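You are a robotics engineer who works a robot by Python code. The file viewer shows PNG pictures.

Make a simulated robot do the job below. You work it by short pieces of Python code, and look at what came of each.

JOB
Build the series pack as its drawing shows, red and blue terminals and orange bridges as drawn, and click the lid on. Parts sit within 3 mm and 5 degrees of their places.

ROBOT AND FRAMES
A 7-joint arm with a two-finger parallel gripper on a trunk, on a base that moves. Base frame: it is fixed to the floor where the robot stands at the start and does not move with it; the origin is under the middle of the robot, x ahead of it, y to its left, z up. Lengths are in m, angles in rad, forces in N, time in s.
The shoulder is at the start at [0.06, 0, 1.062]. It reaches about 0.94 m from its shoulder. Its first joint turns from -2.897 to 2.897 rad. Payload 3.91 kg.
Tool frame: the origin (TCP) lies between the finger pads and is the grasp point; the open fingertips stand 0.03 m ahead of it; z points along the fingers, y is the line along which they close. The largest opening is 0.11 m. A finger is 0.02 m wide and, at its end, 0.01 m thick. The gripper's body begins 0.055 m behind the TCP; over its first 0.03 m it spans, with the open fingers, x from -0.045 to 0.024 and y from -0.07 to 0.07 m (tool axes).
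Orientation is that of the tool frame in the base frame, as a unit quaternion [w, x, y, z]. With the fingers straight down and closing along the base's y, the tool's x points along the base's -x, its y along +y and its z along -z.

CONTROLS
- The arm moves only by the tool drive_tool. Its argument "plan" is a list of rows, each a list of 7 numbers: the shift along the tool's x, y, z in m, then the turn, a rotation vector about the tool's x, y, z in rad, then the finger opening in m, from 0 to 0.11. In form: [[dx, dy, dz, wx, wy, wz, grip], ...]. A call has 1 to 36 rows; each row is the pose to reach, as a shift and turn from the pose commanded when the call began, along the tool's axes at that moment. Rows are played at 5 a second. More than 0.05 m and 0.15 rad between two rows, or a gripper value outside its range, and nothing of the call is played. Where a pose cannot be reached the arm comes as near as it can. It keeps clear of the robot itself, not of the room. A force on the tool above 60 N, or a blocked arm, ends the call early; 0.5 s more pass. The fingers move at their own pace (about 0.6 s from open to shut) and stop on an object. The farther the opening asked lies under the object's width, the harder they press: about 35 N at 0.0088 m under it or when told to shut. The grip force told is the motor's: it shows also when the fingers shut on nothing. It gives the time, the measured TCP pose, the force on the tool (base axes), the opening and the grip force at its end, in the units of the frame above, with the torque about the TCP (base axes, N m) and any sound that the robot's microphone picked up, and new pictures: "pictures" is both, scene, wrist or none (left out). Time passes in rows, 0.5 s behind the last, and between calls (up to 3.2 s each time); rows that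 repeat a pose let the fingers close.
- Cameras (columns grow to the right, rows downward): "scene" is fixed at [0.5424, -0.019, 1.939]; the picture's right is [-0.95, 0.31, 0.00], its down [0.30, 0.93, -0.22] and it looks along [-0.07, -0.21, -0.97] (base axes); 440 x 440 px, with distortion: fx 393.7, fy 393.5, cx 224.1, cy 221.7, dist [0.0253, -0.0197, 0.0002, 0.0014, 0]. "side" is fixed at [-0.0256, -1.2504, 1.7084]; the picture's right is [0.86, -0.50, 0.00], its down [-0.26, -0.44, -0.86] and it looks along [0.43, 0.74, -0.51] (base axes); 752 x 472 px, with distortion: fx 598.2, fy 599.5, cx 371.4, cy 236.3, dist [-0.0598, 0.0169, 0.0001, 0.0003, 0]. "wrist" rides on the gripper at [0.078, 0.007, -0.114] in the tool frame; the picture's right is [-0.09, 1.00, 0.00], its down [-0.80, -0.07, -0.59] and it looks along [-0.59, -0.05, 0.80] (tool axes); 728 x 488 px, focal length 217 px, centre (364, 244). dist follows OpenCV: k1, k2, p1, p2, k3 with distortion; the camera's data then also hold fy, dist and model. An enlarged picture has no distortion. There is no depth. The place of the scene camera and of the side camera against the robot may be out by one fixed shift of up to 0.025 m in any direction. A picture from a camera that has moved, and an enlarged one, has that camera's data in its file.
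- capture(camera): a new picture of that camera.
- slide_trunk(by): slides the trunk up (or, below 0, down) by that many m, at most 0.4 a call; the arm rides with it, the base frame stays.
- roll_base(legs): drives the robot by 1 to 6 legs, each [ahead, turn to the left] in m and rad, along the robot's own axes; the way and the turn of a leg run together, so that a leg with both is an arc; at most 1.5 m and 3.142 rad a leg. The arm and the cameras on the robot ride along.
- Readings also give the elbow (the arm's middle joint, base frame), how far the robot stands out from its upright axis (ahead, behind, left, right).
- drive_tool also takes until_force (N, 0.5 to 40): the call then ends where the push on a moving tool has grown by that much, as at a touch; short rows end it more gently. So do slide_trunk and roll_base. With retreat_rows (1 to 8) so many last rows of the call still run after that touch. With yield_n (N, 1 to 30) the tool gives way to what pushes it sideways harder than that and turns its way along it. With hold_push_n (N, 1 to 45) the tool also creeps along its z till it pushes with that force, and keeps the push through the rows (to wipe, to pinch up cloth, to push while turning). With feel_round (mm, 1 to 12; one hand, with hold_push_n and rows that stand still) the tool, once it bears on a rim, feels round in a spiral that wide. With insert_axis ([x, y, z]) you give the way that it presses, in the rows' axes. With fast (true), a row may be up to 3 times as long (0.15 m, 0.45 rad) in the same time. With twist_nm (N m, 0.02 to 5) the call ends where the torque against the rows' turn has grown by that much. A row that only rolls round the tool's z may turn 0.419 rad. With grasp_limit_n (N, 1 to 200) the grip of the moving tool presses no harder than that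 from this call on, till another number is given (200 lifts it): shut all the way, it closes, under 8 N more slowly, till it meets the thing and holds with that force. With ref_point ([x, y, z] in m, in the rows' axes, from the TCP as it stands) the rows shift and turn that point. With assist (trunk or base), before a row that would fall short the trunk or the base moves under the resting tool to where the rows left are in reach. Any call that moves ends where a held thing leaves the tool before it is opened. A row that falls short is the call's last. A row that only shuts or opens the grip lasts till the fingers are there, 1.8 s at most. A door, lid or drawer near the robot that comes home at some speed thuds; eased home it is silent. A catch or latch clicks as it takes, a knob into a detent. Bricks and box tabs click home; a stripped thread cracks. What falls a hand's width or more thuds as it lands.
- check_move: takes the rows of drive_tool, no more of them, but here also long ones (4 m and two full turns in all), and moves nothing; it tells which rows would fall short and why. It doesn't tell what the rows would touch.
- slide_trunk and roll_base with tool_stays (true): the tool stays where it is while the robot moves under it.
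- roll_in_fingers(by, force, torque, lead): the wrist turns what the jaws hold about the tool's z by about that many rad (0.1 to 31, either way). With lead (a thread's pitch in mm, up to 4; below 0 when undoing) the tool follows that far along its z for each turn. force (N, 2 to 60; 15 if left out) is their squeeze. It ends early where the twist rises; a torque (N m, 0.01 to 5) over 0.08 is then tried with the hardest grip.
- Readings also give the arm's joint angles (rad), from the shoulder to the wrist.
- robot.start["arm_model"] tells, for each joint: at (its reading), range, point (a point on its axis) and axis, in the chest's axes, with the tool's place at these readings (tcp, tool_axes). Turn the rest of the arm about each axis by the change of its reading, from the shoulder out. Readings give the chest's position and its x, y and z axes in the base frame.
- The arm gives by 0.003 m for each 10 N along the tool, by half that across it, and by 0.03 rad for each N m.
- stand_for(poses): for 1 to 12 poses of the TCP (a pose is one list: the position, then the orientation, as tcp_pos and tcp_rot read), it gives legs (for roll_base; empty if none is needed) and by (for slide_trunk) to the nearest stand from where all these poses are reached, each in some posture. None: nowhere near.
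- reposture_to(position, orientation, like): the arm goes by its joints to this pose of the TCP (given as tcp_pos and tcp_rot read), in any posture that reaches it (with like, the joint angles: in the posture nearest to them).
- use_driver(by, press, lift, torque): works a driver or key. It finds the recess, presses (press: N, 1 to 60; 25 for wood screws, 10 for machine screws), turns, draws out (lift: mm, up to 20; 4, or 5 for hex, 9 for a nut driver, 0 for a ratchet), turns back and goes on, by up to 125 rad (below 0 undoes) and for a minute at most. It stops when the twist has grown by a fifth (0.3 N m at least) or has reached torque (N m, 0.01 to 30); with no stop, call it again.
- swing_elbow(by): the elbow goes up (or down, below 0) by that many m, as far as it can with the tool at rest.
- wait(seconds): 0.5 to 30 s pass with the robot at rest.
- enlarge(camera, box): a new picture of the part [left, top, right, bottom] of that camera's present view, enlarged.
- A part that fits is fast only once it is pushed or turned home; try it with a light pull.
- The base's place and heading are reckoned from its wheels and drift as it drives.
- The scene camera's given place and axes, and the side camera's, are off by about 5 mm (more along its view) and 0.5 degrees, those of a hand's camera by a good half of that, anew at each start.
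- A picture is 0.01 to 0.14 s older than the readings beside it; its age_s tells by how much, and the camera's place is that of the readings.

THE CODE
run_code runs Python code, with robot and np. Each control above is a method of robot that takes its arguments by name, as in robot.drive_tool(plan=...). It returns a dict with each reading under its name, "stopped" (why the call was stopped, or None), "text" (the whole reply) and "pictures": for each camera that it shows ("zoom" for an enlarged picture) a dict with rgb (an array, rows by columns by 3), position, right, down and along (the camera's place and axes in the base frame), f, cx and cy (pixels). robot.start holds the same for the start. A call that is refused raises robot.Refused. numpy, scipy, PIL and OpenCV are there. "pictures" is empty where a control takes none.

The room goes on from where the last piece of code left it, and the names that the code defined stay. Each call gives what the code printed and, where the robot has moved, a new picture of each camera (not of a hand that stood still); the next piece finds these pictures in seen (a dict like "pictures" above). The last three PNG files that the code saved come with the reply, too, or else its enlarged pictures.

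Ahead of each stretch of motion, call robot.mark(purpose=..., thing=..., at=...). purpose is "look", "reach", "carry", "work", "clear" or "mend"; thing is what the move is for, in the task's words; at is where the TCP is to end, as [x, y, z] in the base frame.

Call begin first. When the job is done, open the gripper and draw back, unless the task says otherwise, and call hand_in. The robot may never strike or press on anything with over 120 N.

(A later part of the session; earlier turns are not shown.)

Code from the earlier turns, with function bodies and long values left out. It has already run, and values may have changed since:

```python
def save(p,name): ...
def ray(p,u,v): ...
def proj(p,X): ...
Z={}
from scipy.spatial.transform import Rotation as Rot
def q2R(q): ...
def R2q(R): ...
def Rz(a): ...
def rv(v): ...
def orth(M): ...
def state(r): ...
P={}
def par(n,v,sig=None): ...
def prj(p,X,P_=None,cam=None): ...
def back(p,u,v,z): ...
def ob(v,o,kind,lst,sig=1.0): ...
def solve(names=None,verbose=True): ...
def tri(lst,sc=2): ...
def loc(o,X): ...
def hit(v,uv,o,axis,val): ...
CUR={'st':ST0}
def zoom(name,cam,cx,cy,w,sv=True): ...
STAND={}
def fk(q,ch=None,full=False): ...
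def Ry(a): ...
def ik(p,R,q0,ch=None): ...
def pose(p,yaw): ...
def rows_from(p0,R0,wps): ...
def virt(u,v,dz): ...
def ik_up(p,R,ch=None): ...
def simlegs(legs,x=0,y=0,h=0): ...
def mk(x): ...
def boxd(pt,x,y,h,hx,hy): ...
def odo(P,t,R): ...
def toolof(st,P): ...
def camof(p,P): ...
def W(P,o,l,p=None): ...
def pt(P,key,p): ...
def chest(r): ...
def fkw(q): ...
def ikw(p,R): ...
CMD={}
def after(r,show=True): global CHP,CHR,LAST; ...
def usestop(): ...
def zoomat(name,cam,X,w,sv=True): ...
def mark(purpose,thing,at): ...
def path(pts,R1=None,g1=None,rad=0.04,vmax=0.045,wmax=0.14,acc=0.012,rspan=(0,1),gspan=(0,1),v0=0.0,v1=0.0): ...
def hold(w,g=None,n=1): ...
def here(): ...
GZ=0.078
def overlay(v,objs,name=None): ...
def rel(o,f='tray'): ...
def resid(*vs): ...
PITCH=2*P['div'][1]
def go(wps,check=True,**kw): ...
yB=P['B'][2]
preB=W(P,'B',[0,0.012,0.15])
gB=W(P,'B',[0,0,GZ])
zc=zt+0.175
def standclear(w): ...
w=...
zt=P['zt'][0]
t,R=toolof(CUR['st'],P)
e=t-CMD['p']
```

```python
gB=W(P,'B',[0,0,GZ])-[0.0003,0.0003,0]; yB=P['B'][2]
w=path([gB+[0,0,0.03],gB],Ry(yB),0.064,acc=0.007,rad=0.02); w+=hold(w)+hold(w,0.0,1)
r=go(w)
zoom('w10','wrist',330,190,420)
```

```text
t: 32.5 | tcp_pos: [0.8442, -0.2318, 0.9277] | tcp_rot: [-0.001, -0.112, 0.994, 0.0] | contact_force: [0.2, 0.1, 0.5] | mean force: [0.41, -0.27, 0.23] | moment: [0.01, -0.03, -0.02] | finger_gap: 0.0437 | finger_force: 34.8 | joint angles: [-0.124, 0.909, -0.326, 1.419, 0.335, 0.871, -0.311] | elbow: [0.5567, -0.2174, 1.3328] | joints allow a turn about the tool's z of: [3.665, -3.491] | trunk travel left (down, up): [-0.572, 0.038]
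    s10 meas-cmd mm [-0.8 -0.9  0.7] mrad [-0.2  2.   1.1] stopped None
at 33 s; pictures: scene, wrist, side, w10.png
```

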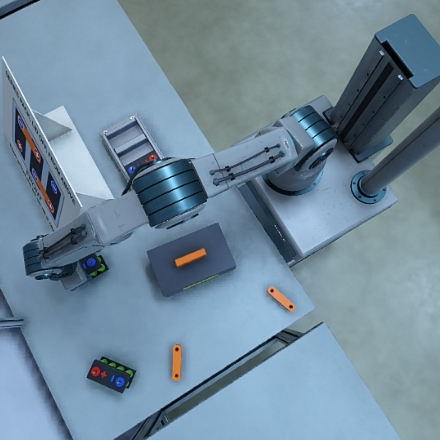

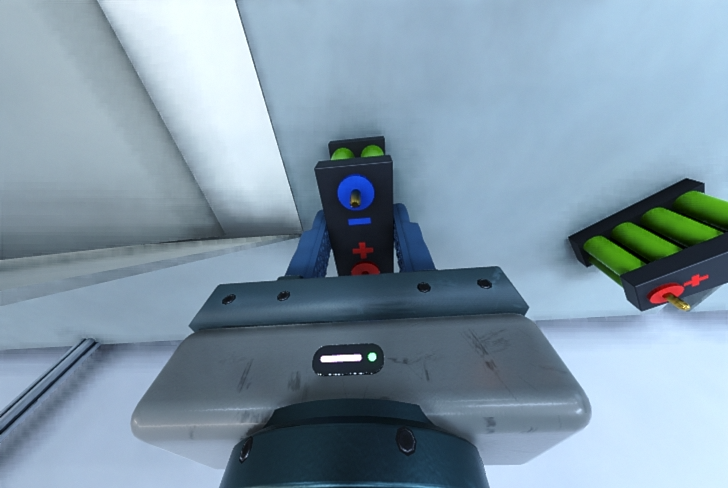

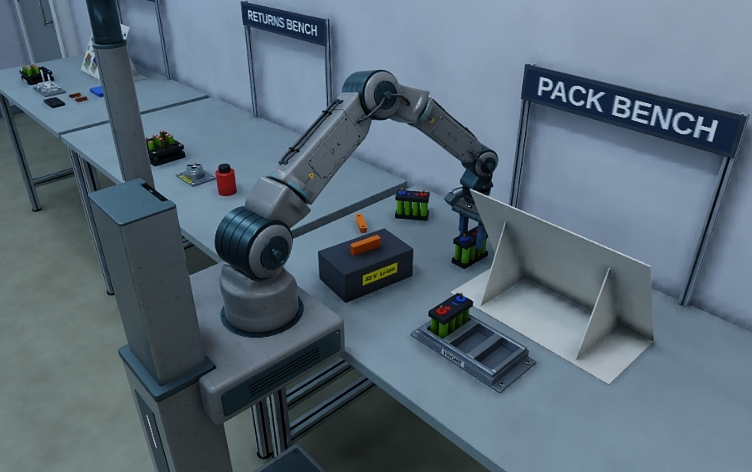

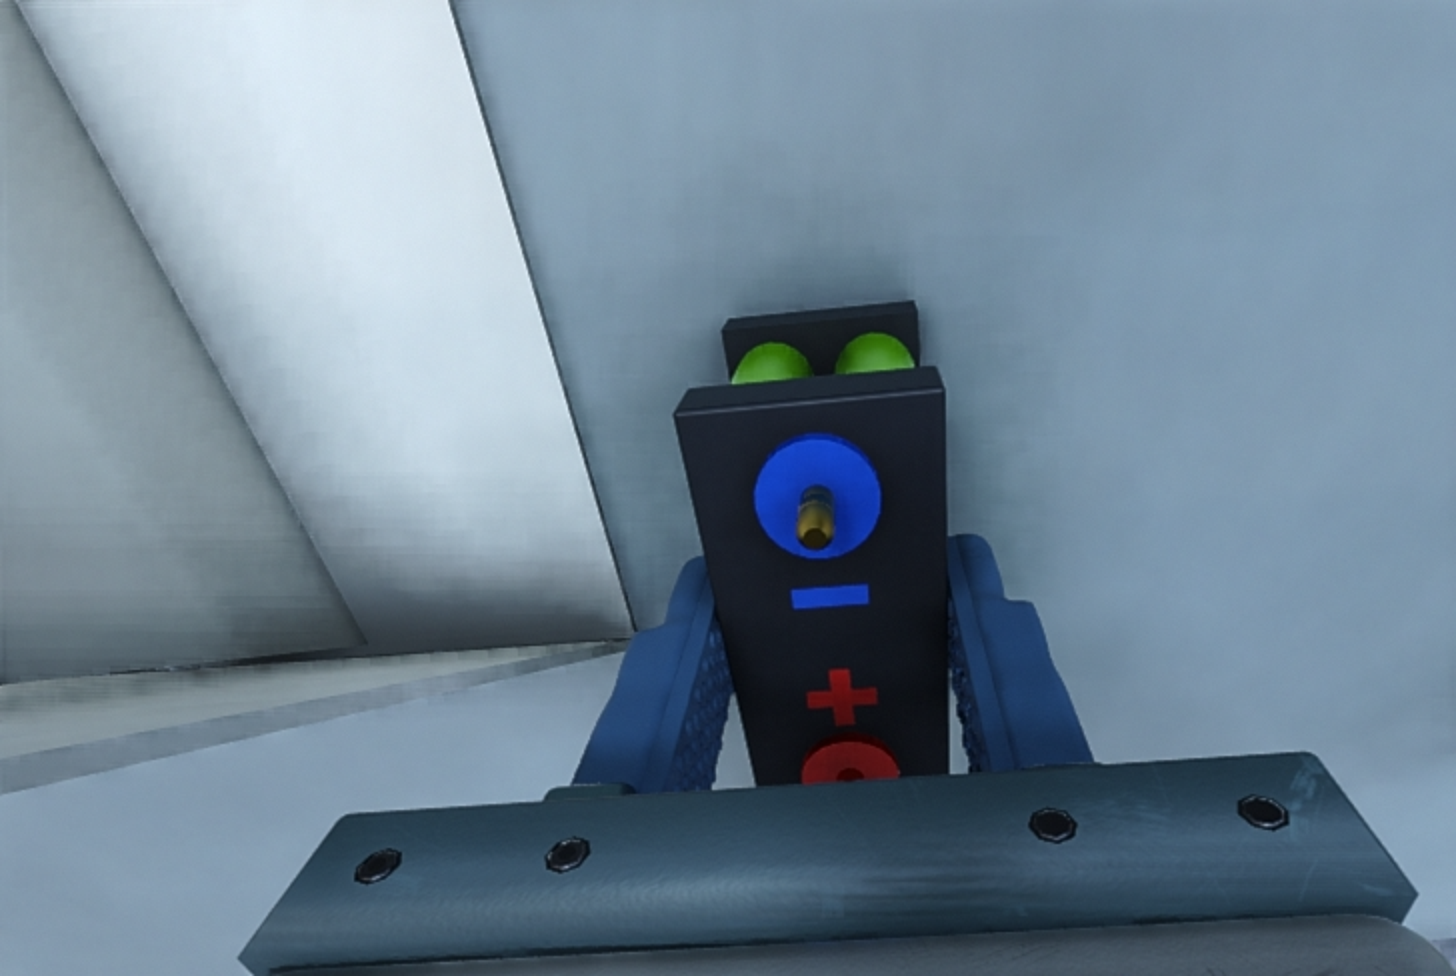

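```python
ty=P['tray'][2]; FLOOR=0.006
tg=W(P,'tray',[0,0,FLOOR+GZ]); hov=tg+[0,0,0.026+0.012]; hc=GZ+0.135; zc=zt+hc
mark('carry','second battery module into the middle pocket',tg)
w=path([CMD['p']+[0,0,0.04],W(P,'B',[-0.03,0.05,hc]),W(P,'B',[-0.265,0.045,hc]),np.r_[hov[:2],zc],hov],Ry(ty),rad=[0.025,0.08,0.1,0.045])
print(len(w),standclear(w)); assert standclear(w).min()>0.1
r=go(w)
zoom('w11','wrist',360,190,420); zoomat('s11','side',W(P,'tray',[0,0.0,0.085]),230)
```

```text
19 [0.13  0.13  0.13  0.134 0.128 0.117 0.115 0.128 0.146 0.157 0.157 0.155 0.156 0.157 0.158 0.158 0.158 0.158 0.158]
t: 36.8 | tcp_pos: [0.6316, -0.5139, 0.9721] | tcp_rot: [0.0, -0.118, 0.993, 0.002] | contact_force: [-0.4, 0.6, -4.4] | moment: [-0.02, 0.01, 0.01] | finger_gap: 0.0437 | finger_force: 35.3 | joint angles: [0.283, 0.527, -0.501, 2.077, 0.419, 0.639, -1.087] | elbow: [0.4628, -0.3503, 1.4372] | joints allow a turn about the tool's z of: [4.712, -3.316] | trunk travel left (down, up): [-0.572, 0.038]
    s11 meas-cmd mm [ 0.1 -0.3  1.1] mrad [4.  0.5 2.2] stopped None
at 37 s; pictures: scene, wrist, side, w11.png, s11.png
```

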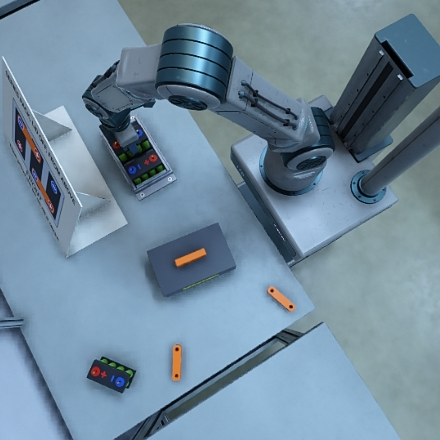

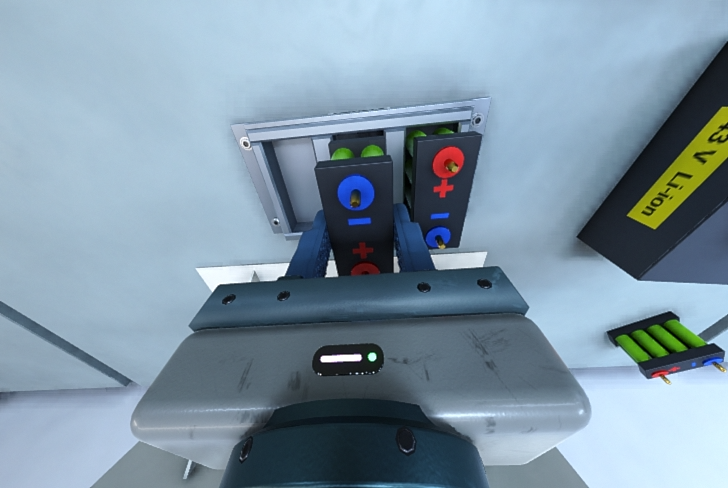

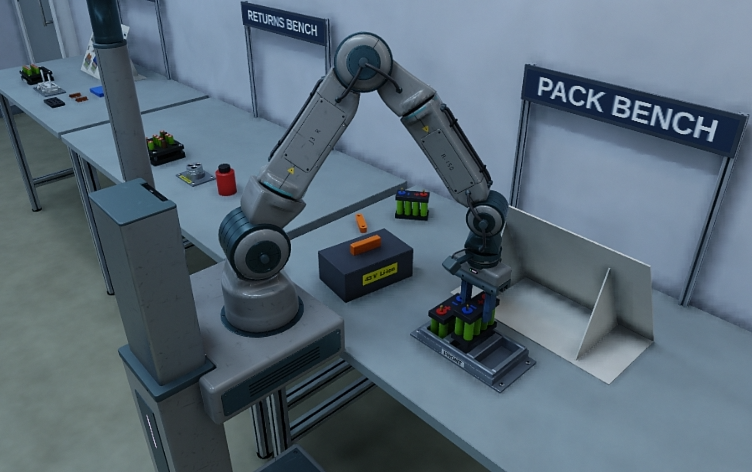

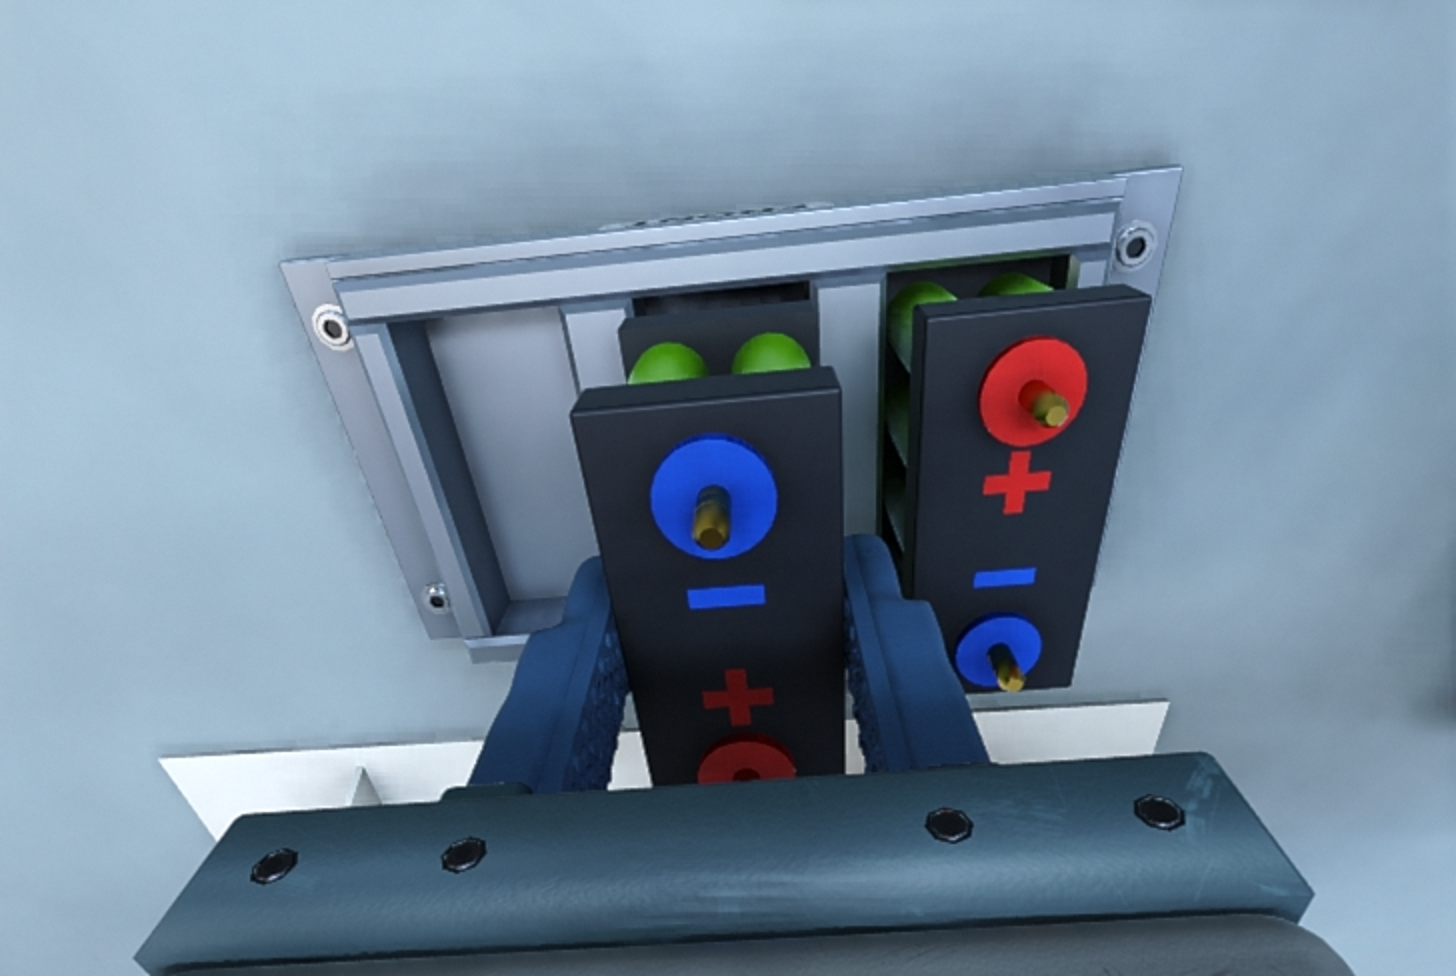

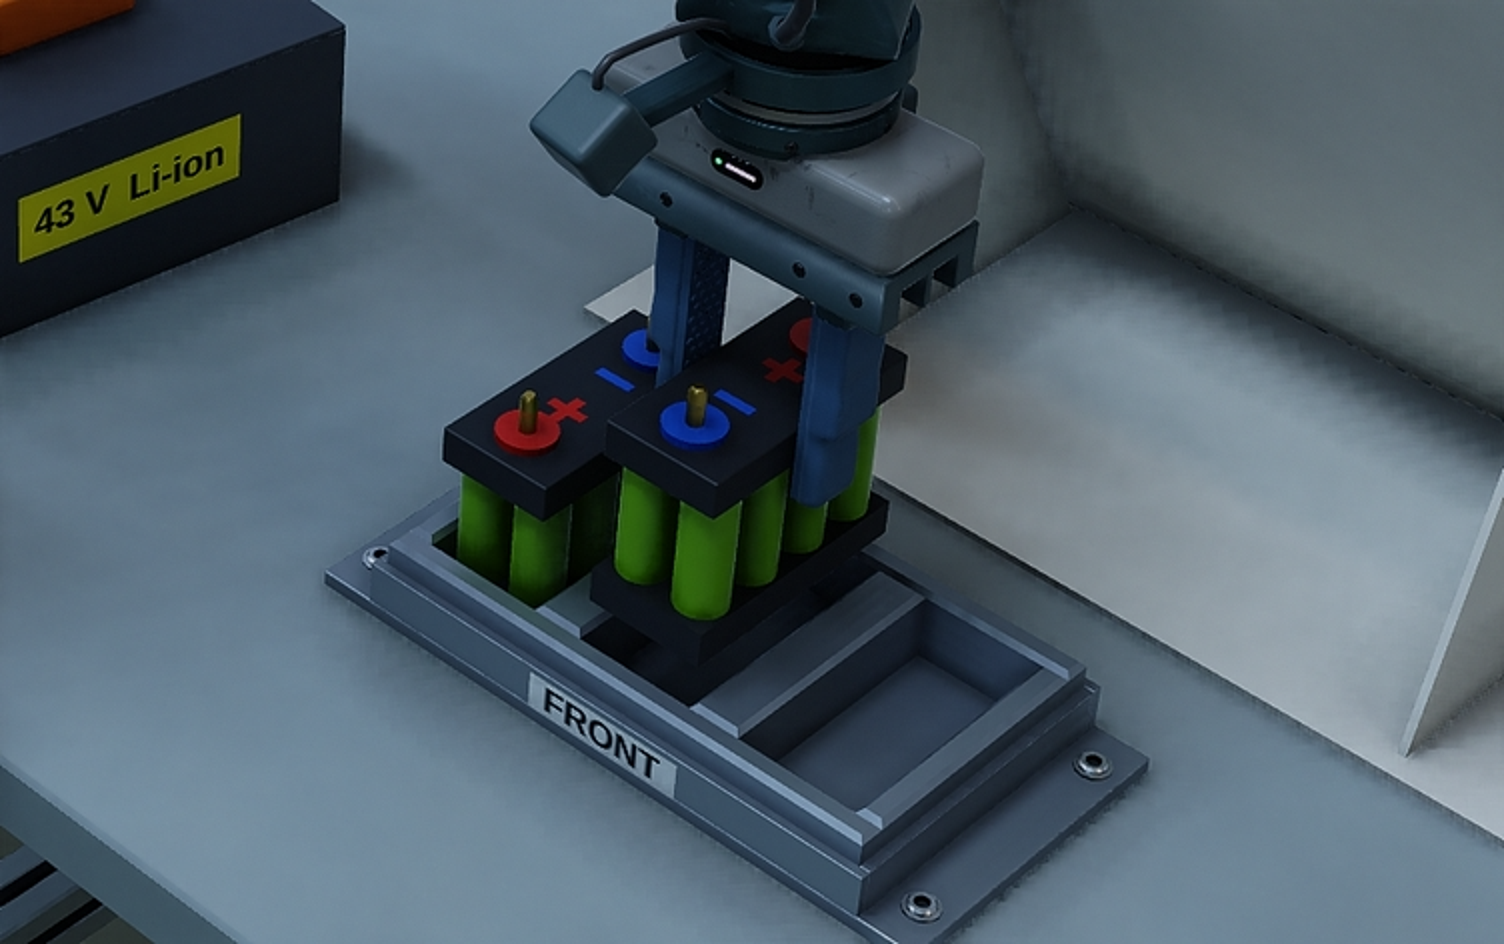

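```python
par('AF',np.r_[W(P,'tray',[0,PITCH,FLOOR]),ty+np.pi,0,0],[1,1,1,1,0.0005,0.0005])
ob('s9','AF','c',[((1,-1,1),(479,406)),((1,1,1),(616,490)),((-1,1,1),(873,322)),((-1,-1,1),(737,246))]); ob('s9','AF','pin',[((1,),(594,361)),((-1,),(768,250))])
ob('w11','AF','c',[((1,1,1),(927,319)),((1,-1,1),(1152,296)),((-1,-1,1),(1072,687))]); ob('w11','AF','pin',[((1,),(1055,415)),((-1,),(1013,684))])
par('B11',np.r_[W(P,'tray',[0,0,0.044]),ty,0,0],[1,1,1,1,0.01,0.01])
ob('w11','B11','c',[((-1,-1,1),(569,415)),((-1,1,1),(841,388)),((-1,-1,0),(624,318)),((-1,1,0),(812,301))]); ob('w11','B11','pin',[((-1,),(711,537))])
ob('w11','tray','tc',[((-1,-1),(279,262)),((-1,1),(1184,167)),((1,-1),(428,640))]); ob('w11','tray','ts',[((-1,1),(1136,246)),((-1,-1),(329,327)),((1,-1),(436,601))]); ob('w11','tray','td',[((-1,-1,-1),(565,315)),((-1,-1,1),(624,310)),((-1,1,-1),(818,289)),((-1,1,1),(879,284))])
ob('s11','B11','c',[((-1,1,1),(607,420)),((-1,-1,1),(715,484)),((1,-1,1),(907,358)),((-1,1,0),(590,599)),((1,-1,0),(886,531))]); ob('s11','B11','pin',[((-1,),(697,387))])
ob('s11','g','gs',[((1,2),(666,200)),((-1,2),(798,270)),((-1,1),(855,300))])
solve(verbose=False); zt=P['zt'][0]; ty=P['tray'][2]
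for k in ['zt','s11','tray','mod','div']: print(k,np.round(P[k],4))
rel('AF'); l,y=rel('B11'); resid('w11','s11')
def truecmd():
    t,R=toolof(CUR['st'],P); print('true-cmd (tray axes)',np.round(Rz(-ty)@(t-CMD['p'])*1000,1),np.round(Rz(-ty)@Rot.from_matrix(R@CMD['R'].T).as_rotvec()*1000,1))
truecmd()
```

```text
zt [0.8492]
s11 [ 0.0004 -0.0004  0.     -0.0005  0.0004 -0.0007]
tray [ 0.6314 -0.5135  0.2341]
mod [0.0477 0.0218 0.0718 0.0321 0.0889 0.012 ]
div [0.0464 0.0321 0.0075 0.0315]
AF in tray mm [ 0.52 63.75  6.15] yaw mrad 0.9 tilt [0. 0.]
B11 in tray mm [ 1.21 -0.7  45.1 ] yaw mrad -3.7 tilt [ 2.8 -0.2]
w11 AFc111[-0.3 -0.3] AFc1-11[0.4 0.2] AFc-1-11[-0.9 -0.3] AFpin1[0.5 0. ] AFpin-1[0.5 0.4] B11c-1-11[-0.  -1.3] B11c-111[0.3 0.2] B11c-1-10[0.7 0.2] B11c-110[-1.5  0.1] B11pin-1[0.1 0.5] traytc-1-1[-0.7  0.1] traytc-11[-0.8  0.1] traytc1-1[ 0.4 -1.3] trayts-11[0.1 0.5] trayts-1-1[0.8 0.2] trayts1-1[-0.1  0.4] traytd-1-1-1[-0.3 -0.1] traytd-1-11[-0.4 -0.6] traytd-11-1[0.2 0.3] traytd-111[ 0.1 -0.3]
s11 B11c-111[-0.6 -0. ] B11c-1-11[0.6 0.6] B11c1-11[ 0.5 -1.3] B11c-110[0.1 0.1] B11c1-10[-1.   0.8] B11pin-1[ 0.3 -0.4] ggs12[-0.6 -0.1] ggs-12[-0.3  0.2] ggs-11[-0.5  0.3]
true-cmd (tray axes) [ 0.3 -0.7  1.1] [3.6 0.1 1.5]
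at 37 s; pictures: none, as the robot has not moved
```

```python
d=Rz(ty)@np.array([-0.001,0.0004,0]); p0=CMD['p'].copy(); dz=l[2]-0.00615; R1=Rz(0.002)@CMD['R']
w=[(p0+d*min(1,(i+1)/2)-[0,0,z],R1,0.0) for i,z in enumerate(list(np.linspace(0,dz,9)[1:])+[dz+0.002])]
r=go(w,until_force=22)
par('BF',np.r_[W(P,'tray',[0,0,0.00615]),ty,0,0],[1,1,1,1,0.0005,0.0005])
zoomat('s12','side',W(P,'tray',[0,0.0,0.06]),170,False); overlay('s12',[('BF','mod')])
```

```text
t: 38.9 | tcp_pos: [0.6308, -0.515, 0.934] | tcp_rot: [-0.001, -0.117, 0.993, 0.0] | contact_force: [0.1, 0.4, 1.5] | moment: [-0.02, -0.21, 0.1] | finger_gap: 0.0437 | finger_force: 34.7 | joint angles: [0.339, 0.602, -0.435, 2.091, 0.476, 0.545, -1.138] | elbow: [0.4905, -0.3591, 1.419] | joints allow a turn about the tool's z of: [4.712, -3.316] | trunk travel left (down, up): [-0.572, 0.038]
    s12 meas-cmd mm [ 0.3 -1.5  3.9] mrad [-0.2  2.  -1.8] stopped None
at 39 s; pictures: scene, wrist, side, s12.png
```

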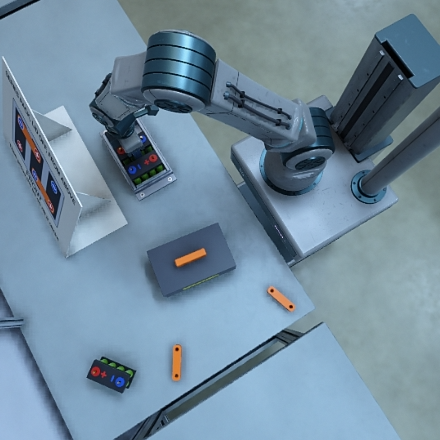

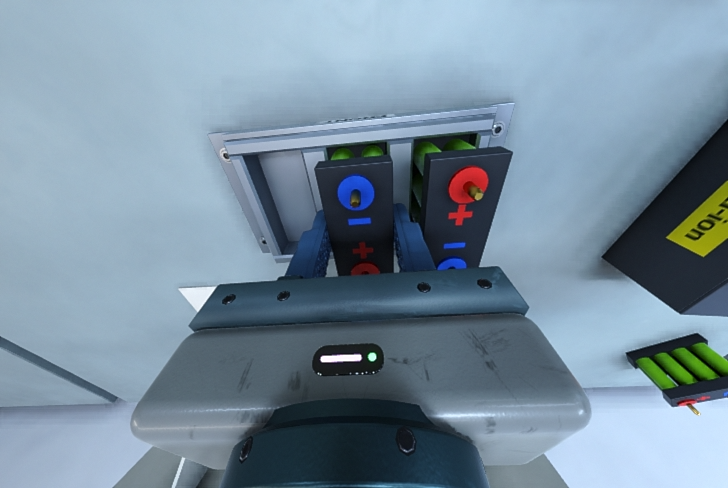

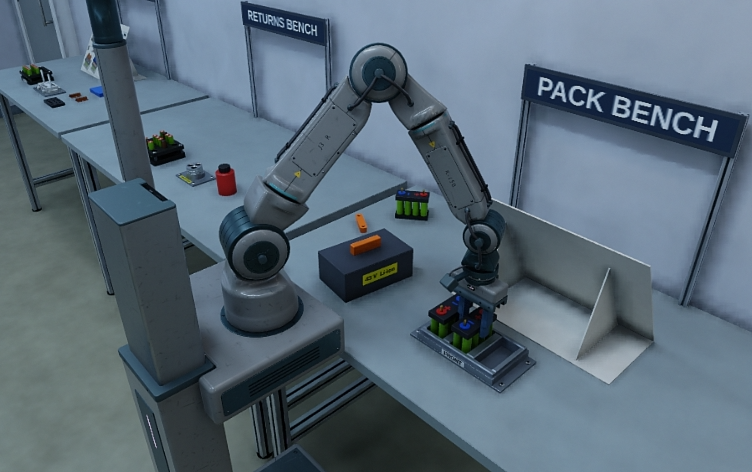

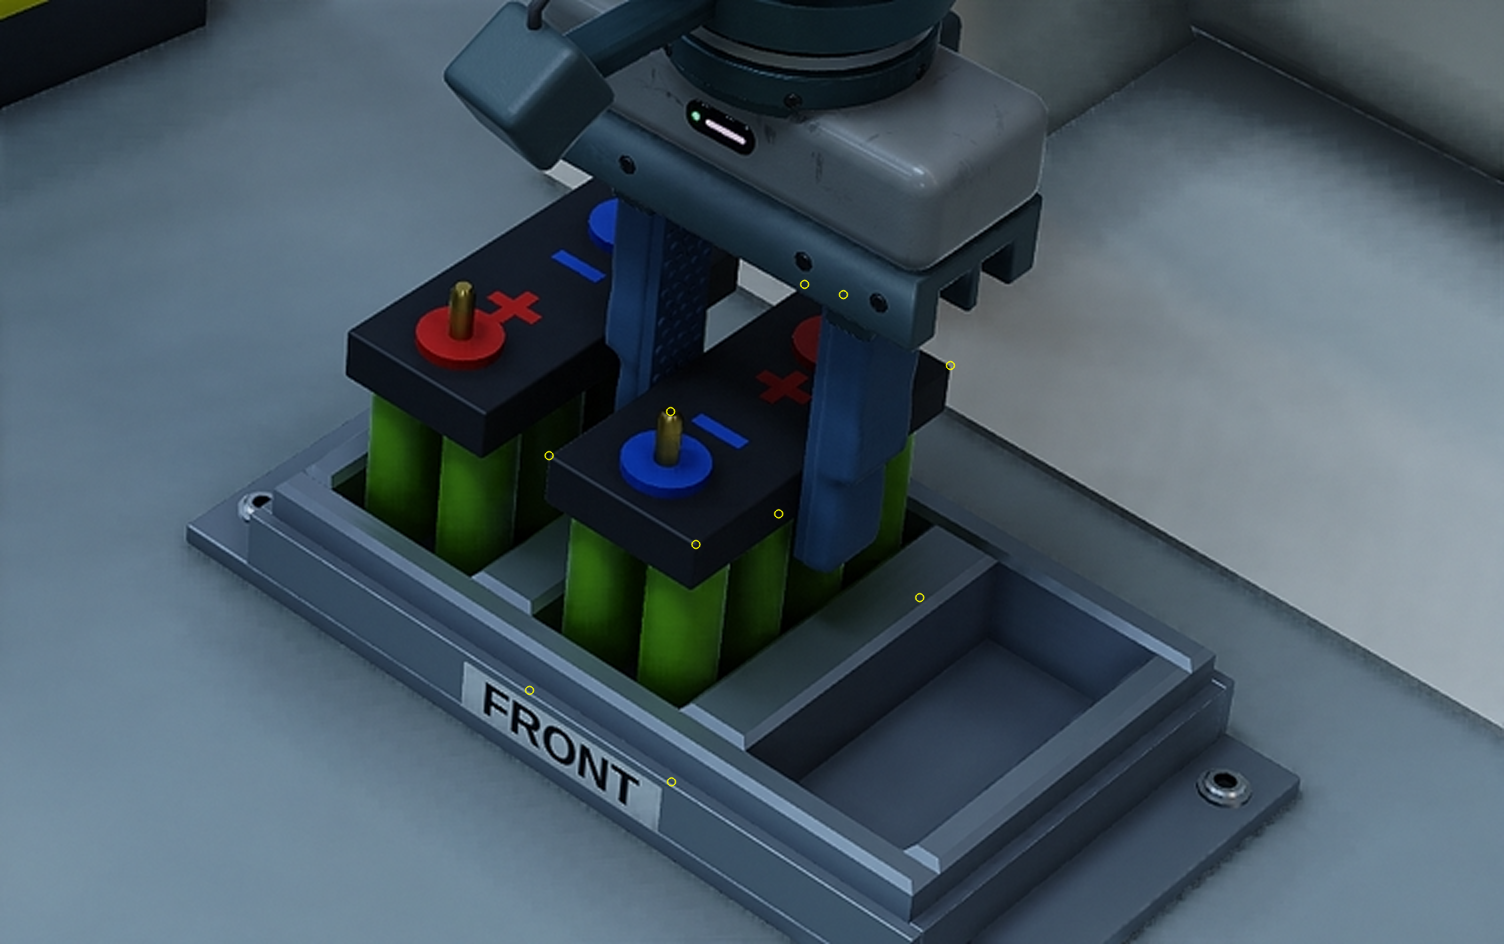

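```python
zc=zt+0.175; yC=P['C'][2]+np.pi; preC=W(P,'C',[0,0,0.14]); gC=W(P,'C',[0,0,GZ])
def camclear(w): return standclear([(p+R@np.array([0.11,0.007,-0.12]),) for p,R,g in w])
mark('clear','second battery module',np.r_[CMD['p'][:2],zc])
r=go([(CMD['p']+[0,-0.0005,0.003],CMD['R'],0.051)])
w=path([np.r_[CMD['p'][:2],zc],[0.59,-0.24,zc],np.r_[preC[:2],zc],preC],Ry(yC),0.064,rad=[0.025,0.12,0.033],rspan=(0.13,0.95),gspan=(0.2,0.3))
print(len(w),standclear(w),camclear(w)); assert standclear(w).min()>0.1 and camclear(w).min()>0.07
mark('reach','third battery module',gC)
r=go(w)
zoom('w14','wrist',364,200,420); zoomat('c14','scene',W(P,'tray',[0,0.0,0.06]),90)
```

```text
t: 39.6 | tcp_pos: [0.6308, -0.515, 0.9338] | tcp_rot: [-0.002, -0.117, 0.993, 0.0] | contact_force: [0.6, 0.4, 0.4] | moment: [0.02, 0.05, 0.03] | finger_gap: 0.0508 | finger_force: 0.1 | joint angles: [0.337, 0.602, -0.435, 2.091, 0.475, 0.545, -1.136] | elbow: [0.4877, -0.3579, 1.4194] | joints allow a turn about the tool's z of: [4.712, -3.316] | trunk travel left (down, up): [-0.572, 0.038]
    s13 meas-cmd mm [ 0.3 -1.   0.7] mrad [-0.5  4.  -1.8] stopped None
23 [0.159 0.159 0.159 0.158 0.155 0.151 0.149 0.146 0.147 0.151 0.157 0.165 0.175 0.186 0.201 0.22  0.243 0.271 0.305 0.341 0.367 0.374 0.374] [0.269 0.269 0.269 0.268 0.264 0.259 0.252 0.242 0.227 0.206 0.181 0.154 0.127 0.105 0.096 0.11  0.141 0.185 0.237 0.292 0.326 0.333 0.334]
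t: 44.6 | tcp_pos: [0.8405, 0.0421, 0.9909] | tcp_rot: [0.0, 0.941, -0.34, -0.002] | contact_force: [-0.5, -0.4, 0.2] | moment: [-0.03, 0.03, -0.01] | finger_gap: 0.0639 | finger_force: 0.2 | joint angles: [-0.297, 1.061, 0.07, 0.859, -0.061, 1.227, -1.878] | elbow: [0.549, -0.1423, 1.2783] | joints allow a turn about the tool's z of: [5.236, -1.222] | trunk travel left (down, up): [-0.572, 0.038]
    s14 meas-cmd mm [-0.9 -0.7  1.7] mrad [1.4 3.8 3.7] stopped None
at 45 s; pictures: scene, wrist, side, w14.png, c14.png
```

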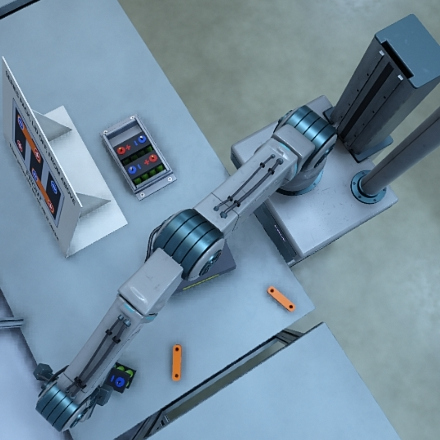

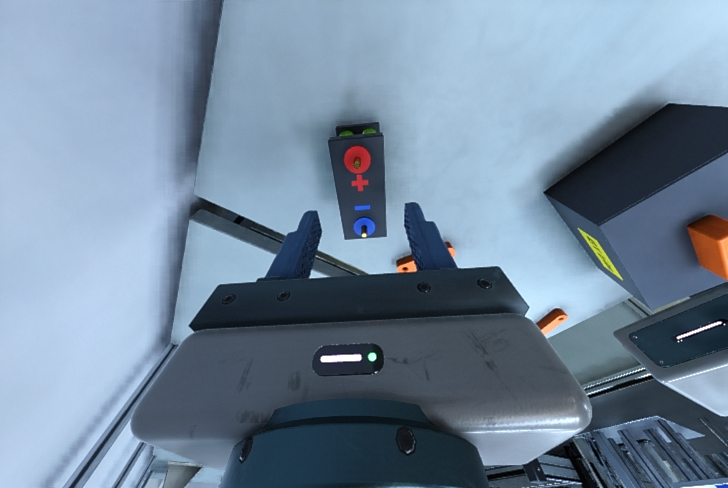

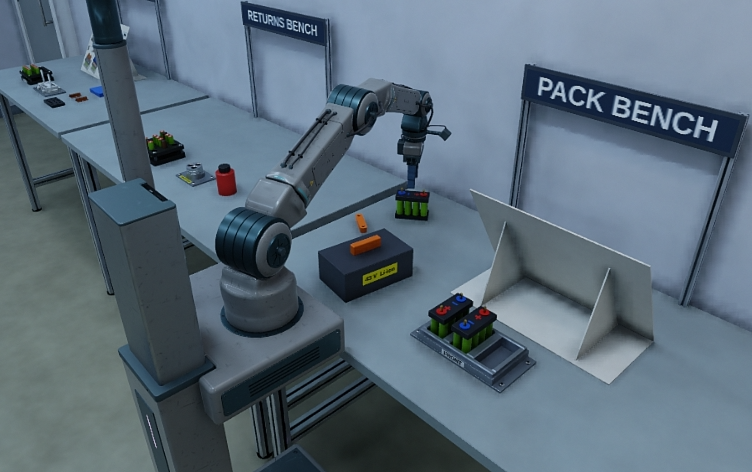

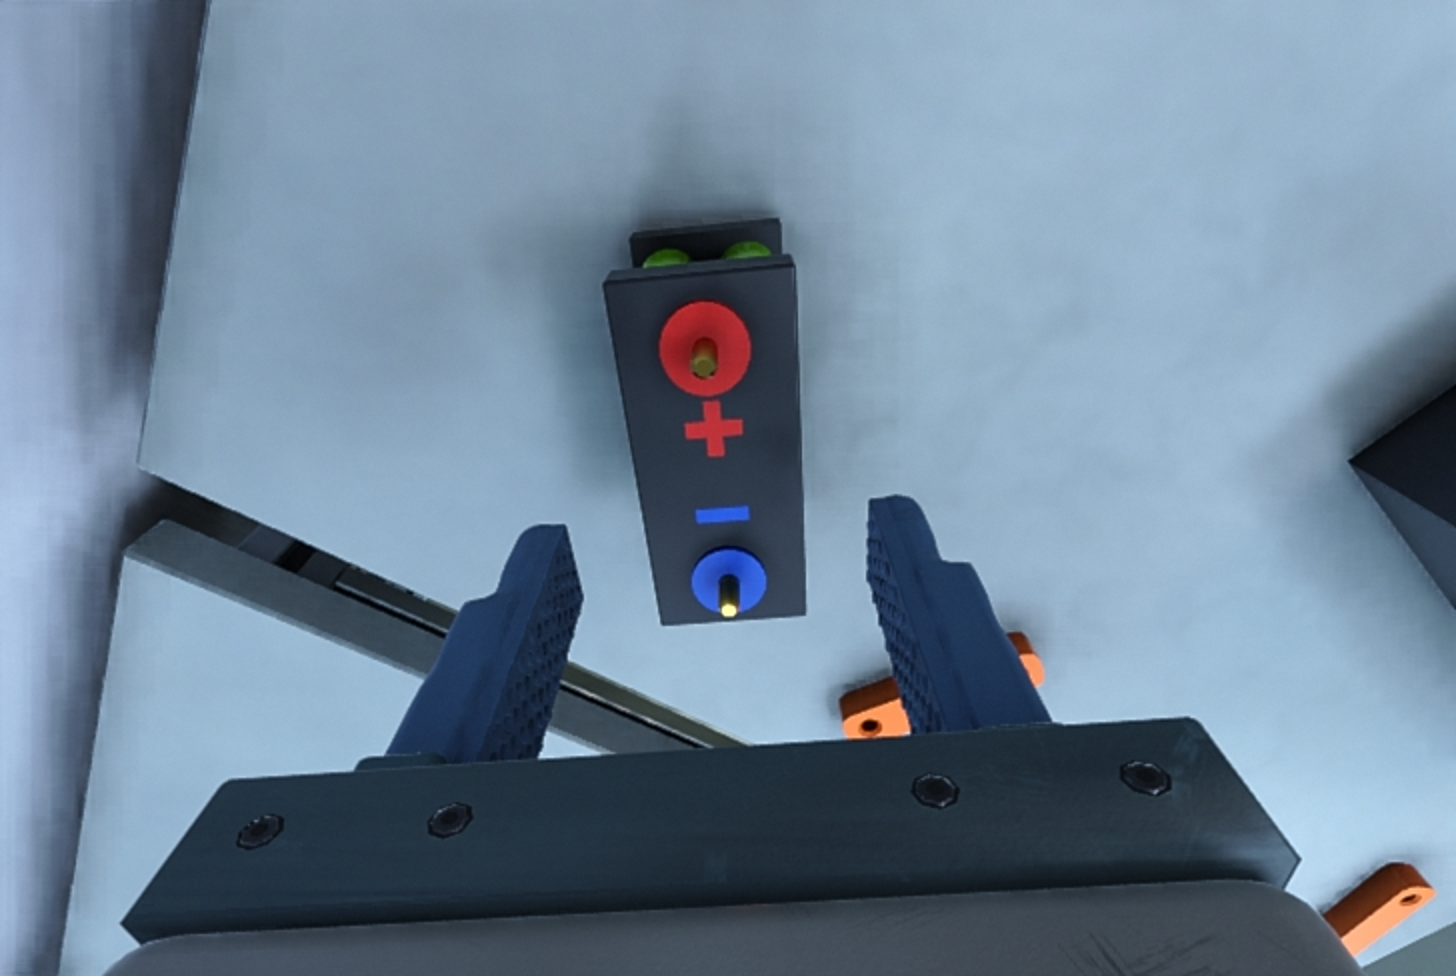

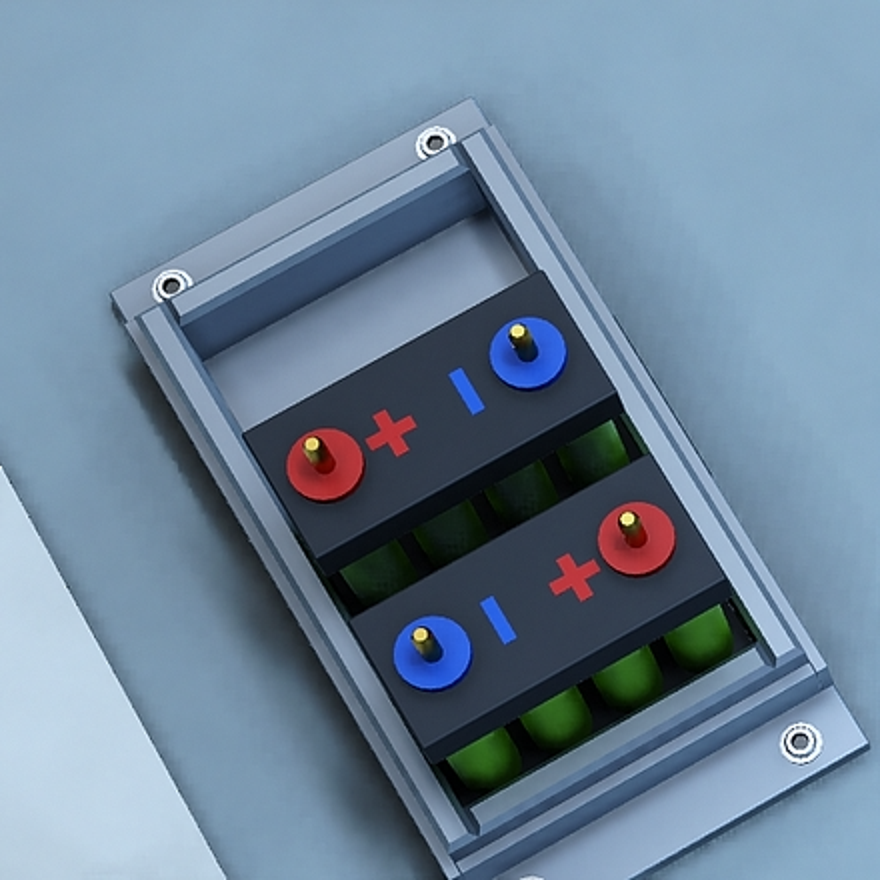

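```python
ob('w14','C','c',[((1,1,1),(603,283)),((1,-1,1),(796,265)),((-1,1,1),(661,626)),((-1,-1,1),(806,616)),((1,1,0),(632,233)),((1,-1,0),(779,218))]); ob('w14','C','pin',[((1,),(704,368)),((-1,),(729,610))])
ob('w14','lid','lc',[((1,1,0),(1349,462))]); ob('w14','b2','h',[((1,),(871,726))])
ob('c14','AF','pin',[((1,),(628,520)),((-1,),(420,635))]); ob('c14','BF','pin',[((1,),(311,444)),((-1,),(517,331))])
ob('c14','BF','c',[((-1,-1,1),(542,270)),((1,-1,1),(243,435))]); ob('s12','BF','pin',[((-1,),(670,413))]); ob('s12','BF','c',[((-1,-1,1),(694,545)),((-1,1,1),(549,457))])
solve(verbose=False); zt=P['zt'][0]; ty=P['tray'][2]; resid('w14','c14')
for k in ['zt','s14','tray','C']: print(k,np.round(P[k],4))
rel('AF');rel('BF');truecmd()
gC=W(P,'C',[0,0,GZ-0.0005]); yC=P['C'][2]+np.pi
assert np.linalg.norm(gC[:2]-CMD['p'][:2])<0.003
w=path([gC+[0,0,0.03],gC],Ry(yC-0.002),0.064,acc=0.007,rad=0.02); w+=hold(w)+hold(w,0.0,1)
r=go(w)
zoom('w15','wrist',360,190,420)
```

```text
w14 Cc111[-0.   0.3] Cc1-11[-0.4  0.1] Cc-111[ 0.3 -0.4] Cc-1-11[-0.  -0.5] Cc110[ 1.3 -0. ] Cc1-10[-0.4  0.4] Cpin1[-0.2 -0. ] Cpin-1[ 0.  -0.2] lidlc110[-0.5 -0.1] b2h1[-0.3  0.5]
c14 AFpin1[-0.  -0.2] AFpin-1[0.2 0.3] BFpin1[0.5 0.4] BFpin-1[0.6 0.3] BFc-1-11[-0.1 -0.2] BFc1-11[-0.8 -0.5]
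zt [0.8494]
s14 [-0.      0.0004 -0.0003  0.0009  0.0001 -0.0003]
tray [ 0.6313 -0.5135  0.2338]
C [ 0.8414  0.0425 -0.6979]
AF in tray mm [ 0.49 63.7   6.14] yaw mrad 0.4 tilt [0. 0.]
BF in tray mm [-0.52 -0.24  6.18] yaw mrad -1.6 tilt [0. 0.]
true-cmd (tray axes) [-1.  -0.1  1.4] [3.1 3.2 3.4]
t: 47.1 | tcp_pos: [0.8399, 0.0419, 0.9278] | tcp_rot: [0.001, 0.94, -0.34, -0.002] | contact_force: [0.1, 0.1, -0.2] | mean force: [0.21, 0.12, 0.16] | moment: [-0.12, 0.04, 0.01] | finger_gap: 0.0436 | finger_force: 34.9 | joint angles: [-0.293, 1.14, 0.073, 0.881, -0.072, 1.126, -1.874] | elbow: [0.5644, -0.1353, 1.2506] | joints allow a turn about the tool's z of: [5.236, -1.222] | trunk travel left (down, up): [-0.572, 0.038]
    s15 meas-cmd mm [-1.5 -0.6  0.9] mrad [-0.5  4.4  5.8] stopped None
at 47 s; pictures: scene, wrist, side, w15.png
```

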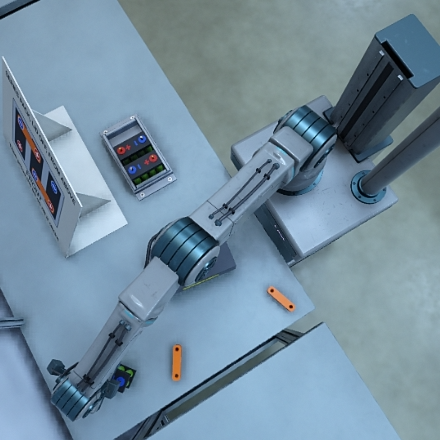

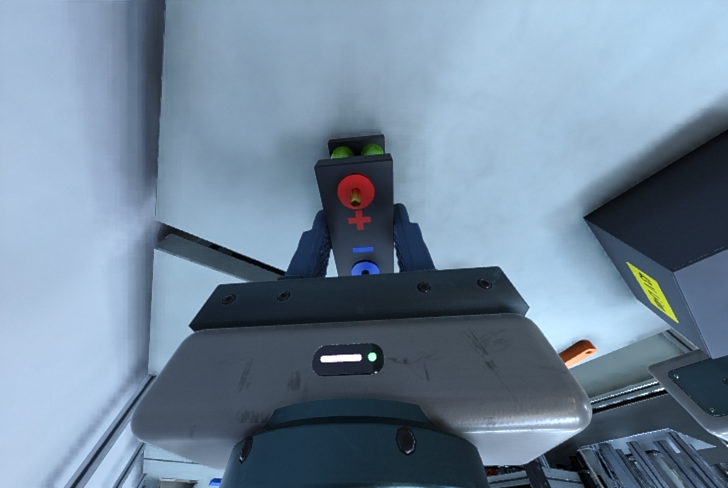

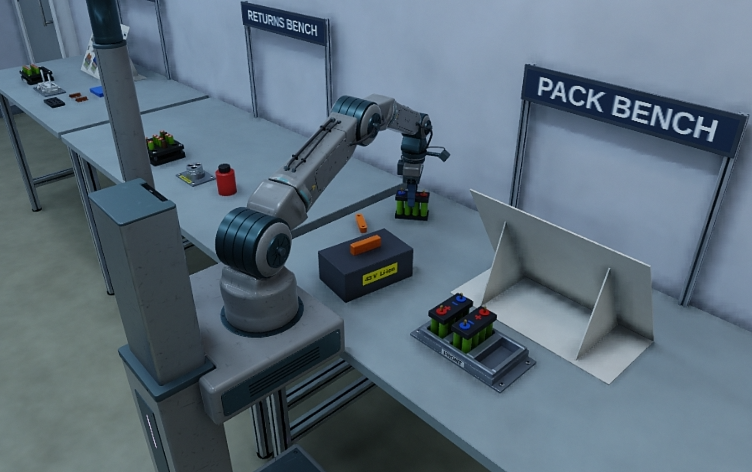

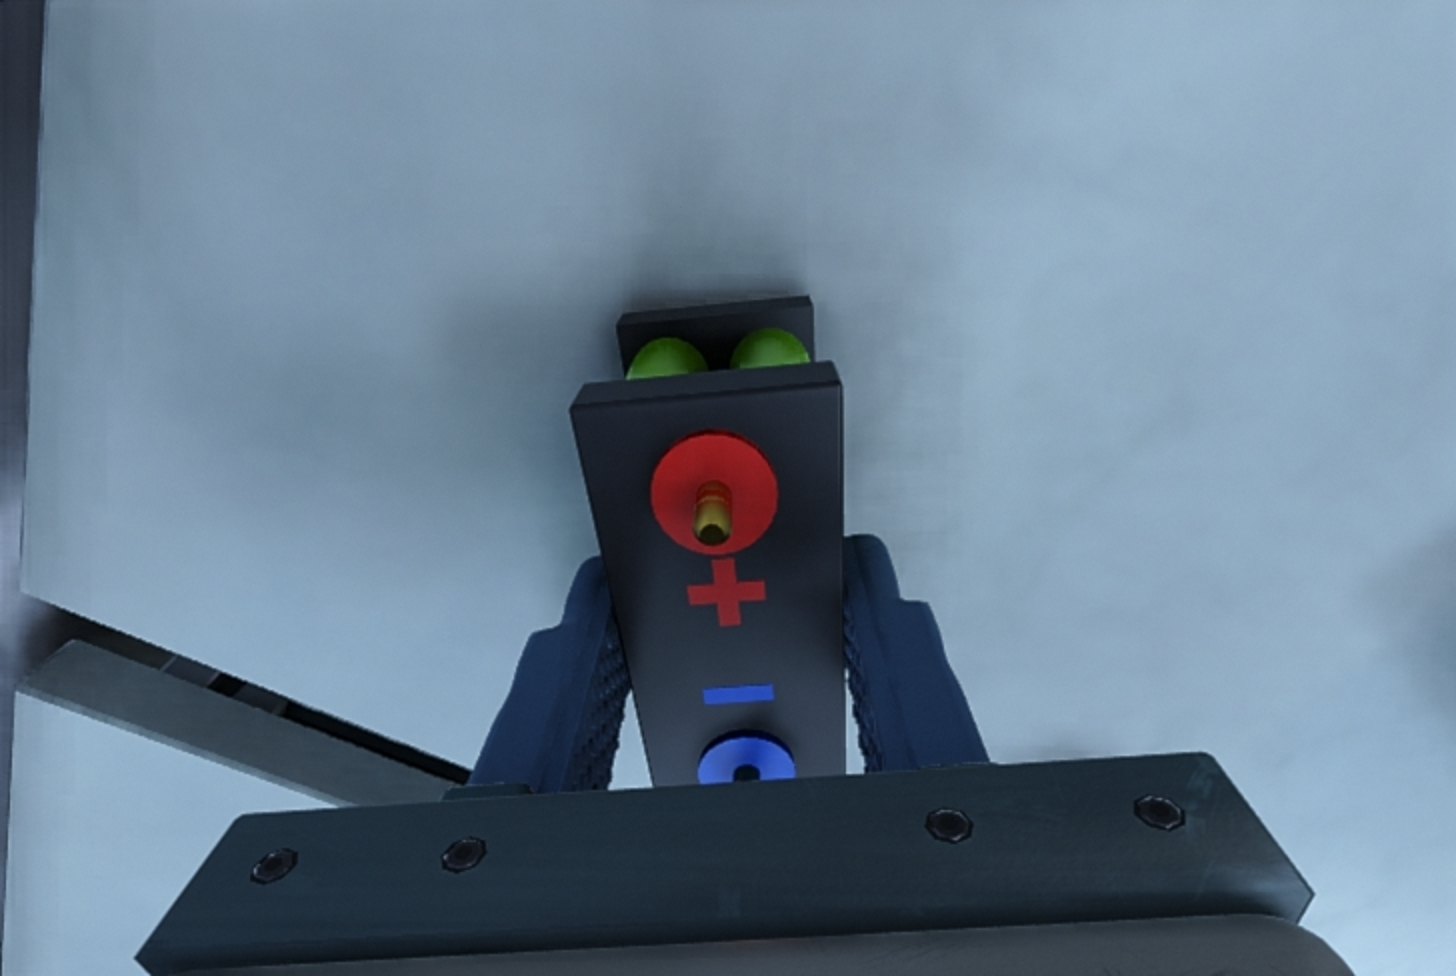

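```python
PITCH=0.0641
tg=W(P,'tray',[0,-PITCH,FLOOR+GZ]); hov=tg+[0,0,0.026+0.011]; hc=GZ+0.137; zc=zt+hc
mark('carry','third battery module into the right pocket',tg)
w=path([CMD['p']+[0,0,0.05],[0.77,-0.04,zc],[0.585,-0.25,zc],np.r_[hov[:2],zc],hov],Ry(ty),rad=[0.035,0.07,0.12,0.045],rspan=(0.04,0.82))
print(len(w),standclear(w),camclear(w)); assert standclear(w).min()>0.1 and camclear(w).min()>0.07
r=go(w)
zoom('w16','wrist',410,190,420); zoomat('s16','side',W(P,'tray',[0,-0.03,0.085]),230)
```

```text
25 [0.374 0.373 0.363 0.335 0.306 0.275 0.247 0.222 0.202 0.186 0.174 0.165 0.157 0.152 0.149 0.149 0.151 0.152 0.154 0.155 0.156 0.157 0.157 0.157 0.157] [0.333 0.332 0.315 0.274 0.228 0.182 0.142 0.112 0.102 0.112 0.136 0.164 0.191 0.216 0.236 0.25  0.257 0.261 0.264 0.265 0.267 0.267 0.267 0.267 0.267]
t: 52.6 | tcp_pos: [0.6451, -0.577, 0.9731] | tcp_rot: [0.001, -0.12, 0.993, 0.0] | contact_force: [-0.4, 0.8, -4.5] | moment: [0.01, 0.01, 0.0] | finger_gap: 0.0436 | finger_force: 35.3 | joint angles: [0.417, 0.604, -0.489, 1.927, 0.424, 0.71, -1.18] | elbow: [0.4813, -0.3815, 1.4212] | joints allow a turn about the tool's z of: [4.712, -3.142] | trunk travel left (down, up): [-0.572, 0.038]
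    s16 meas-cmd mm [-1.  -1.1  2.7] mrad [ 0.2 -2.   6.7] stopped None
at 53 s; pictures: scene, wrist, side, w16.png, s16.png
```

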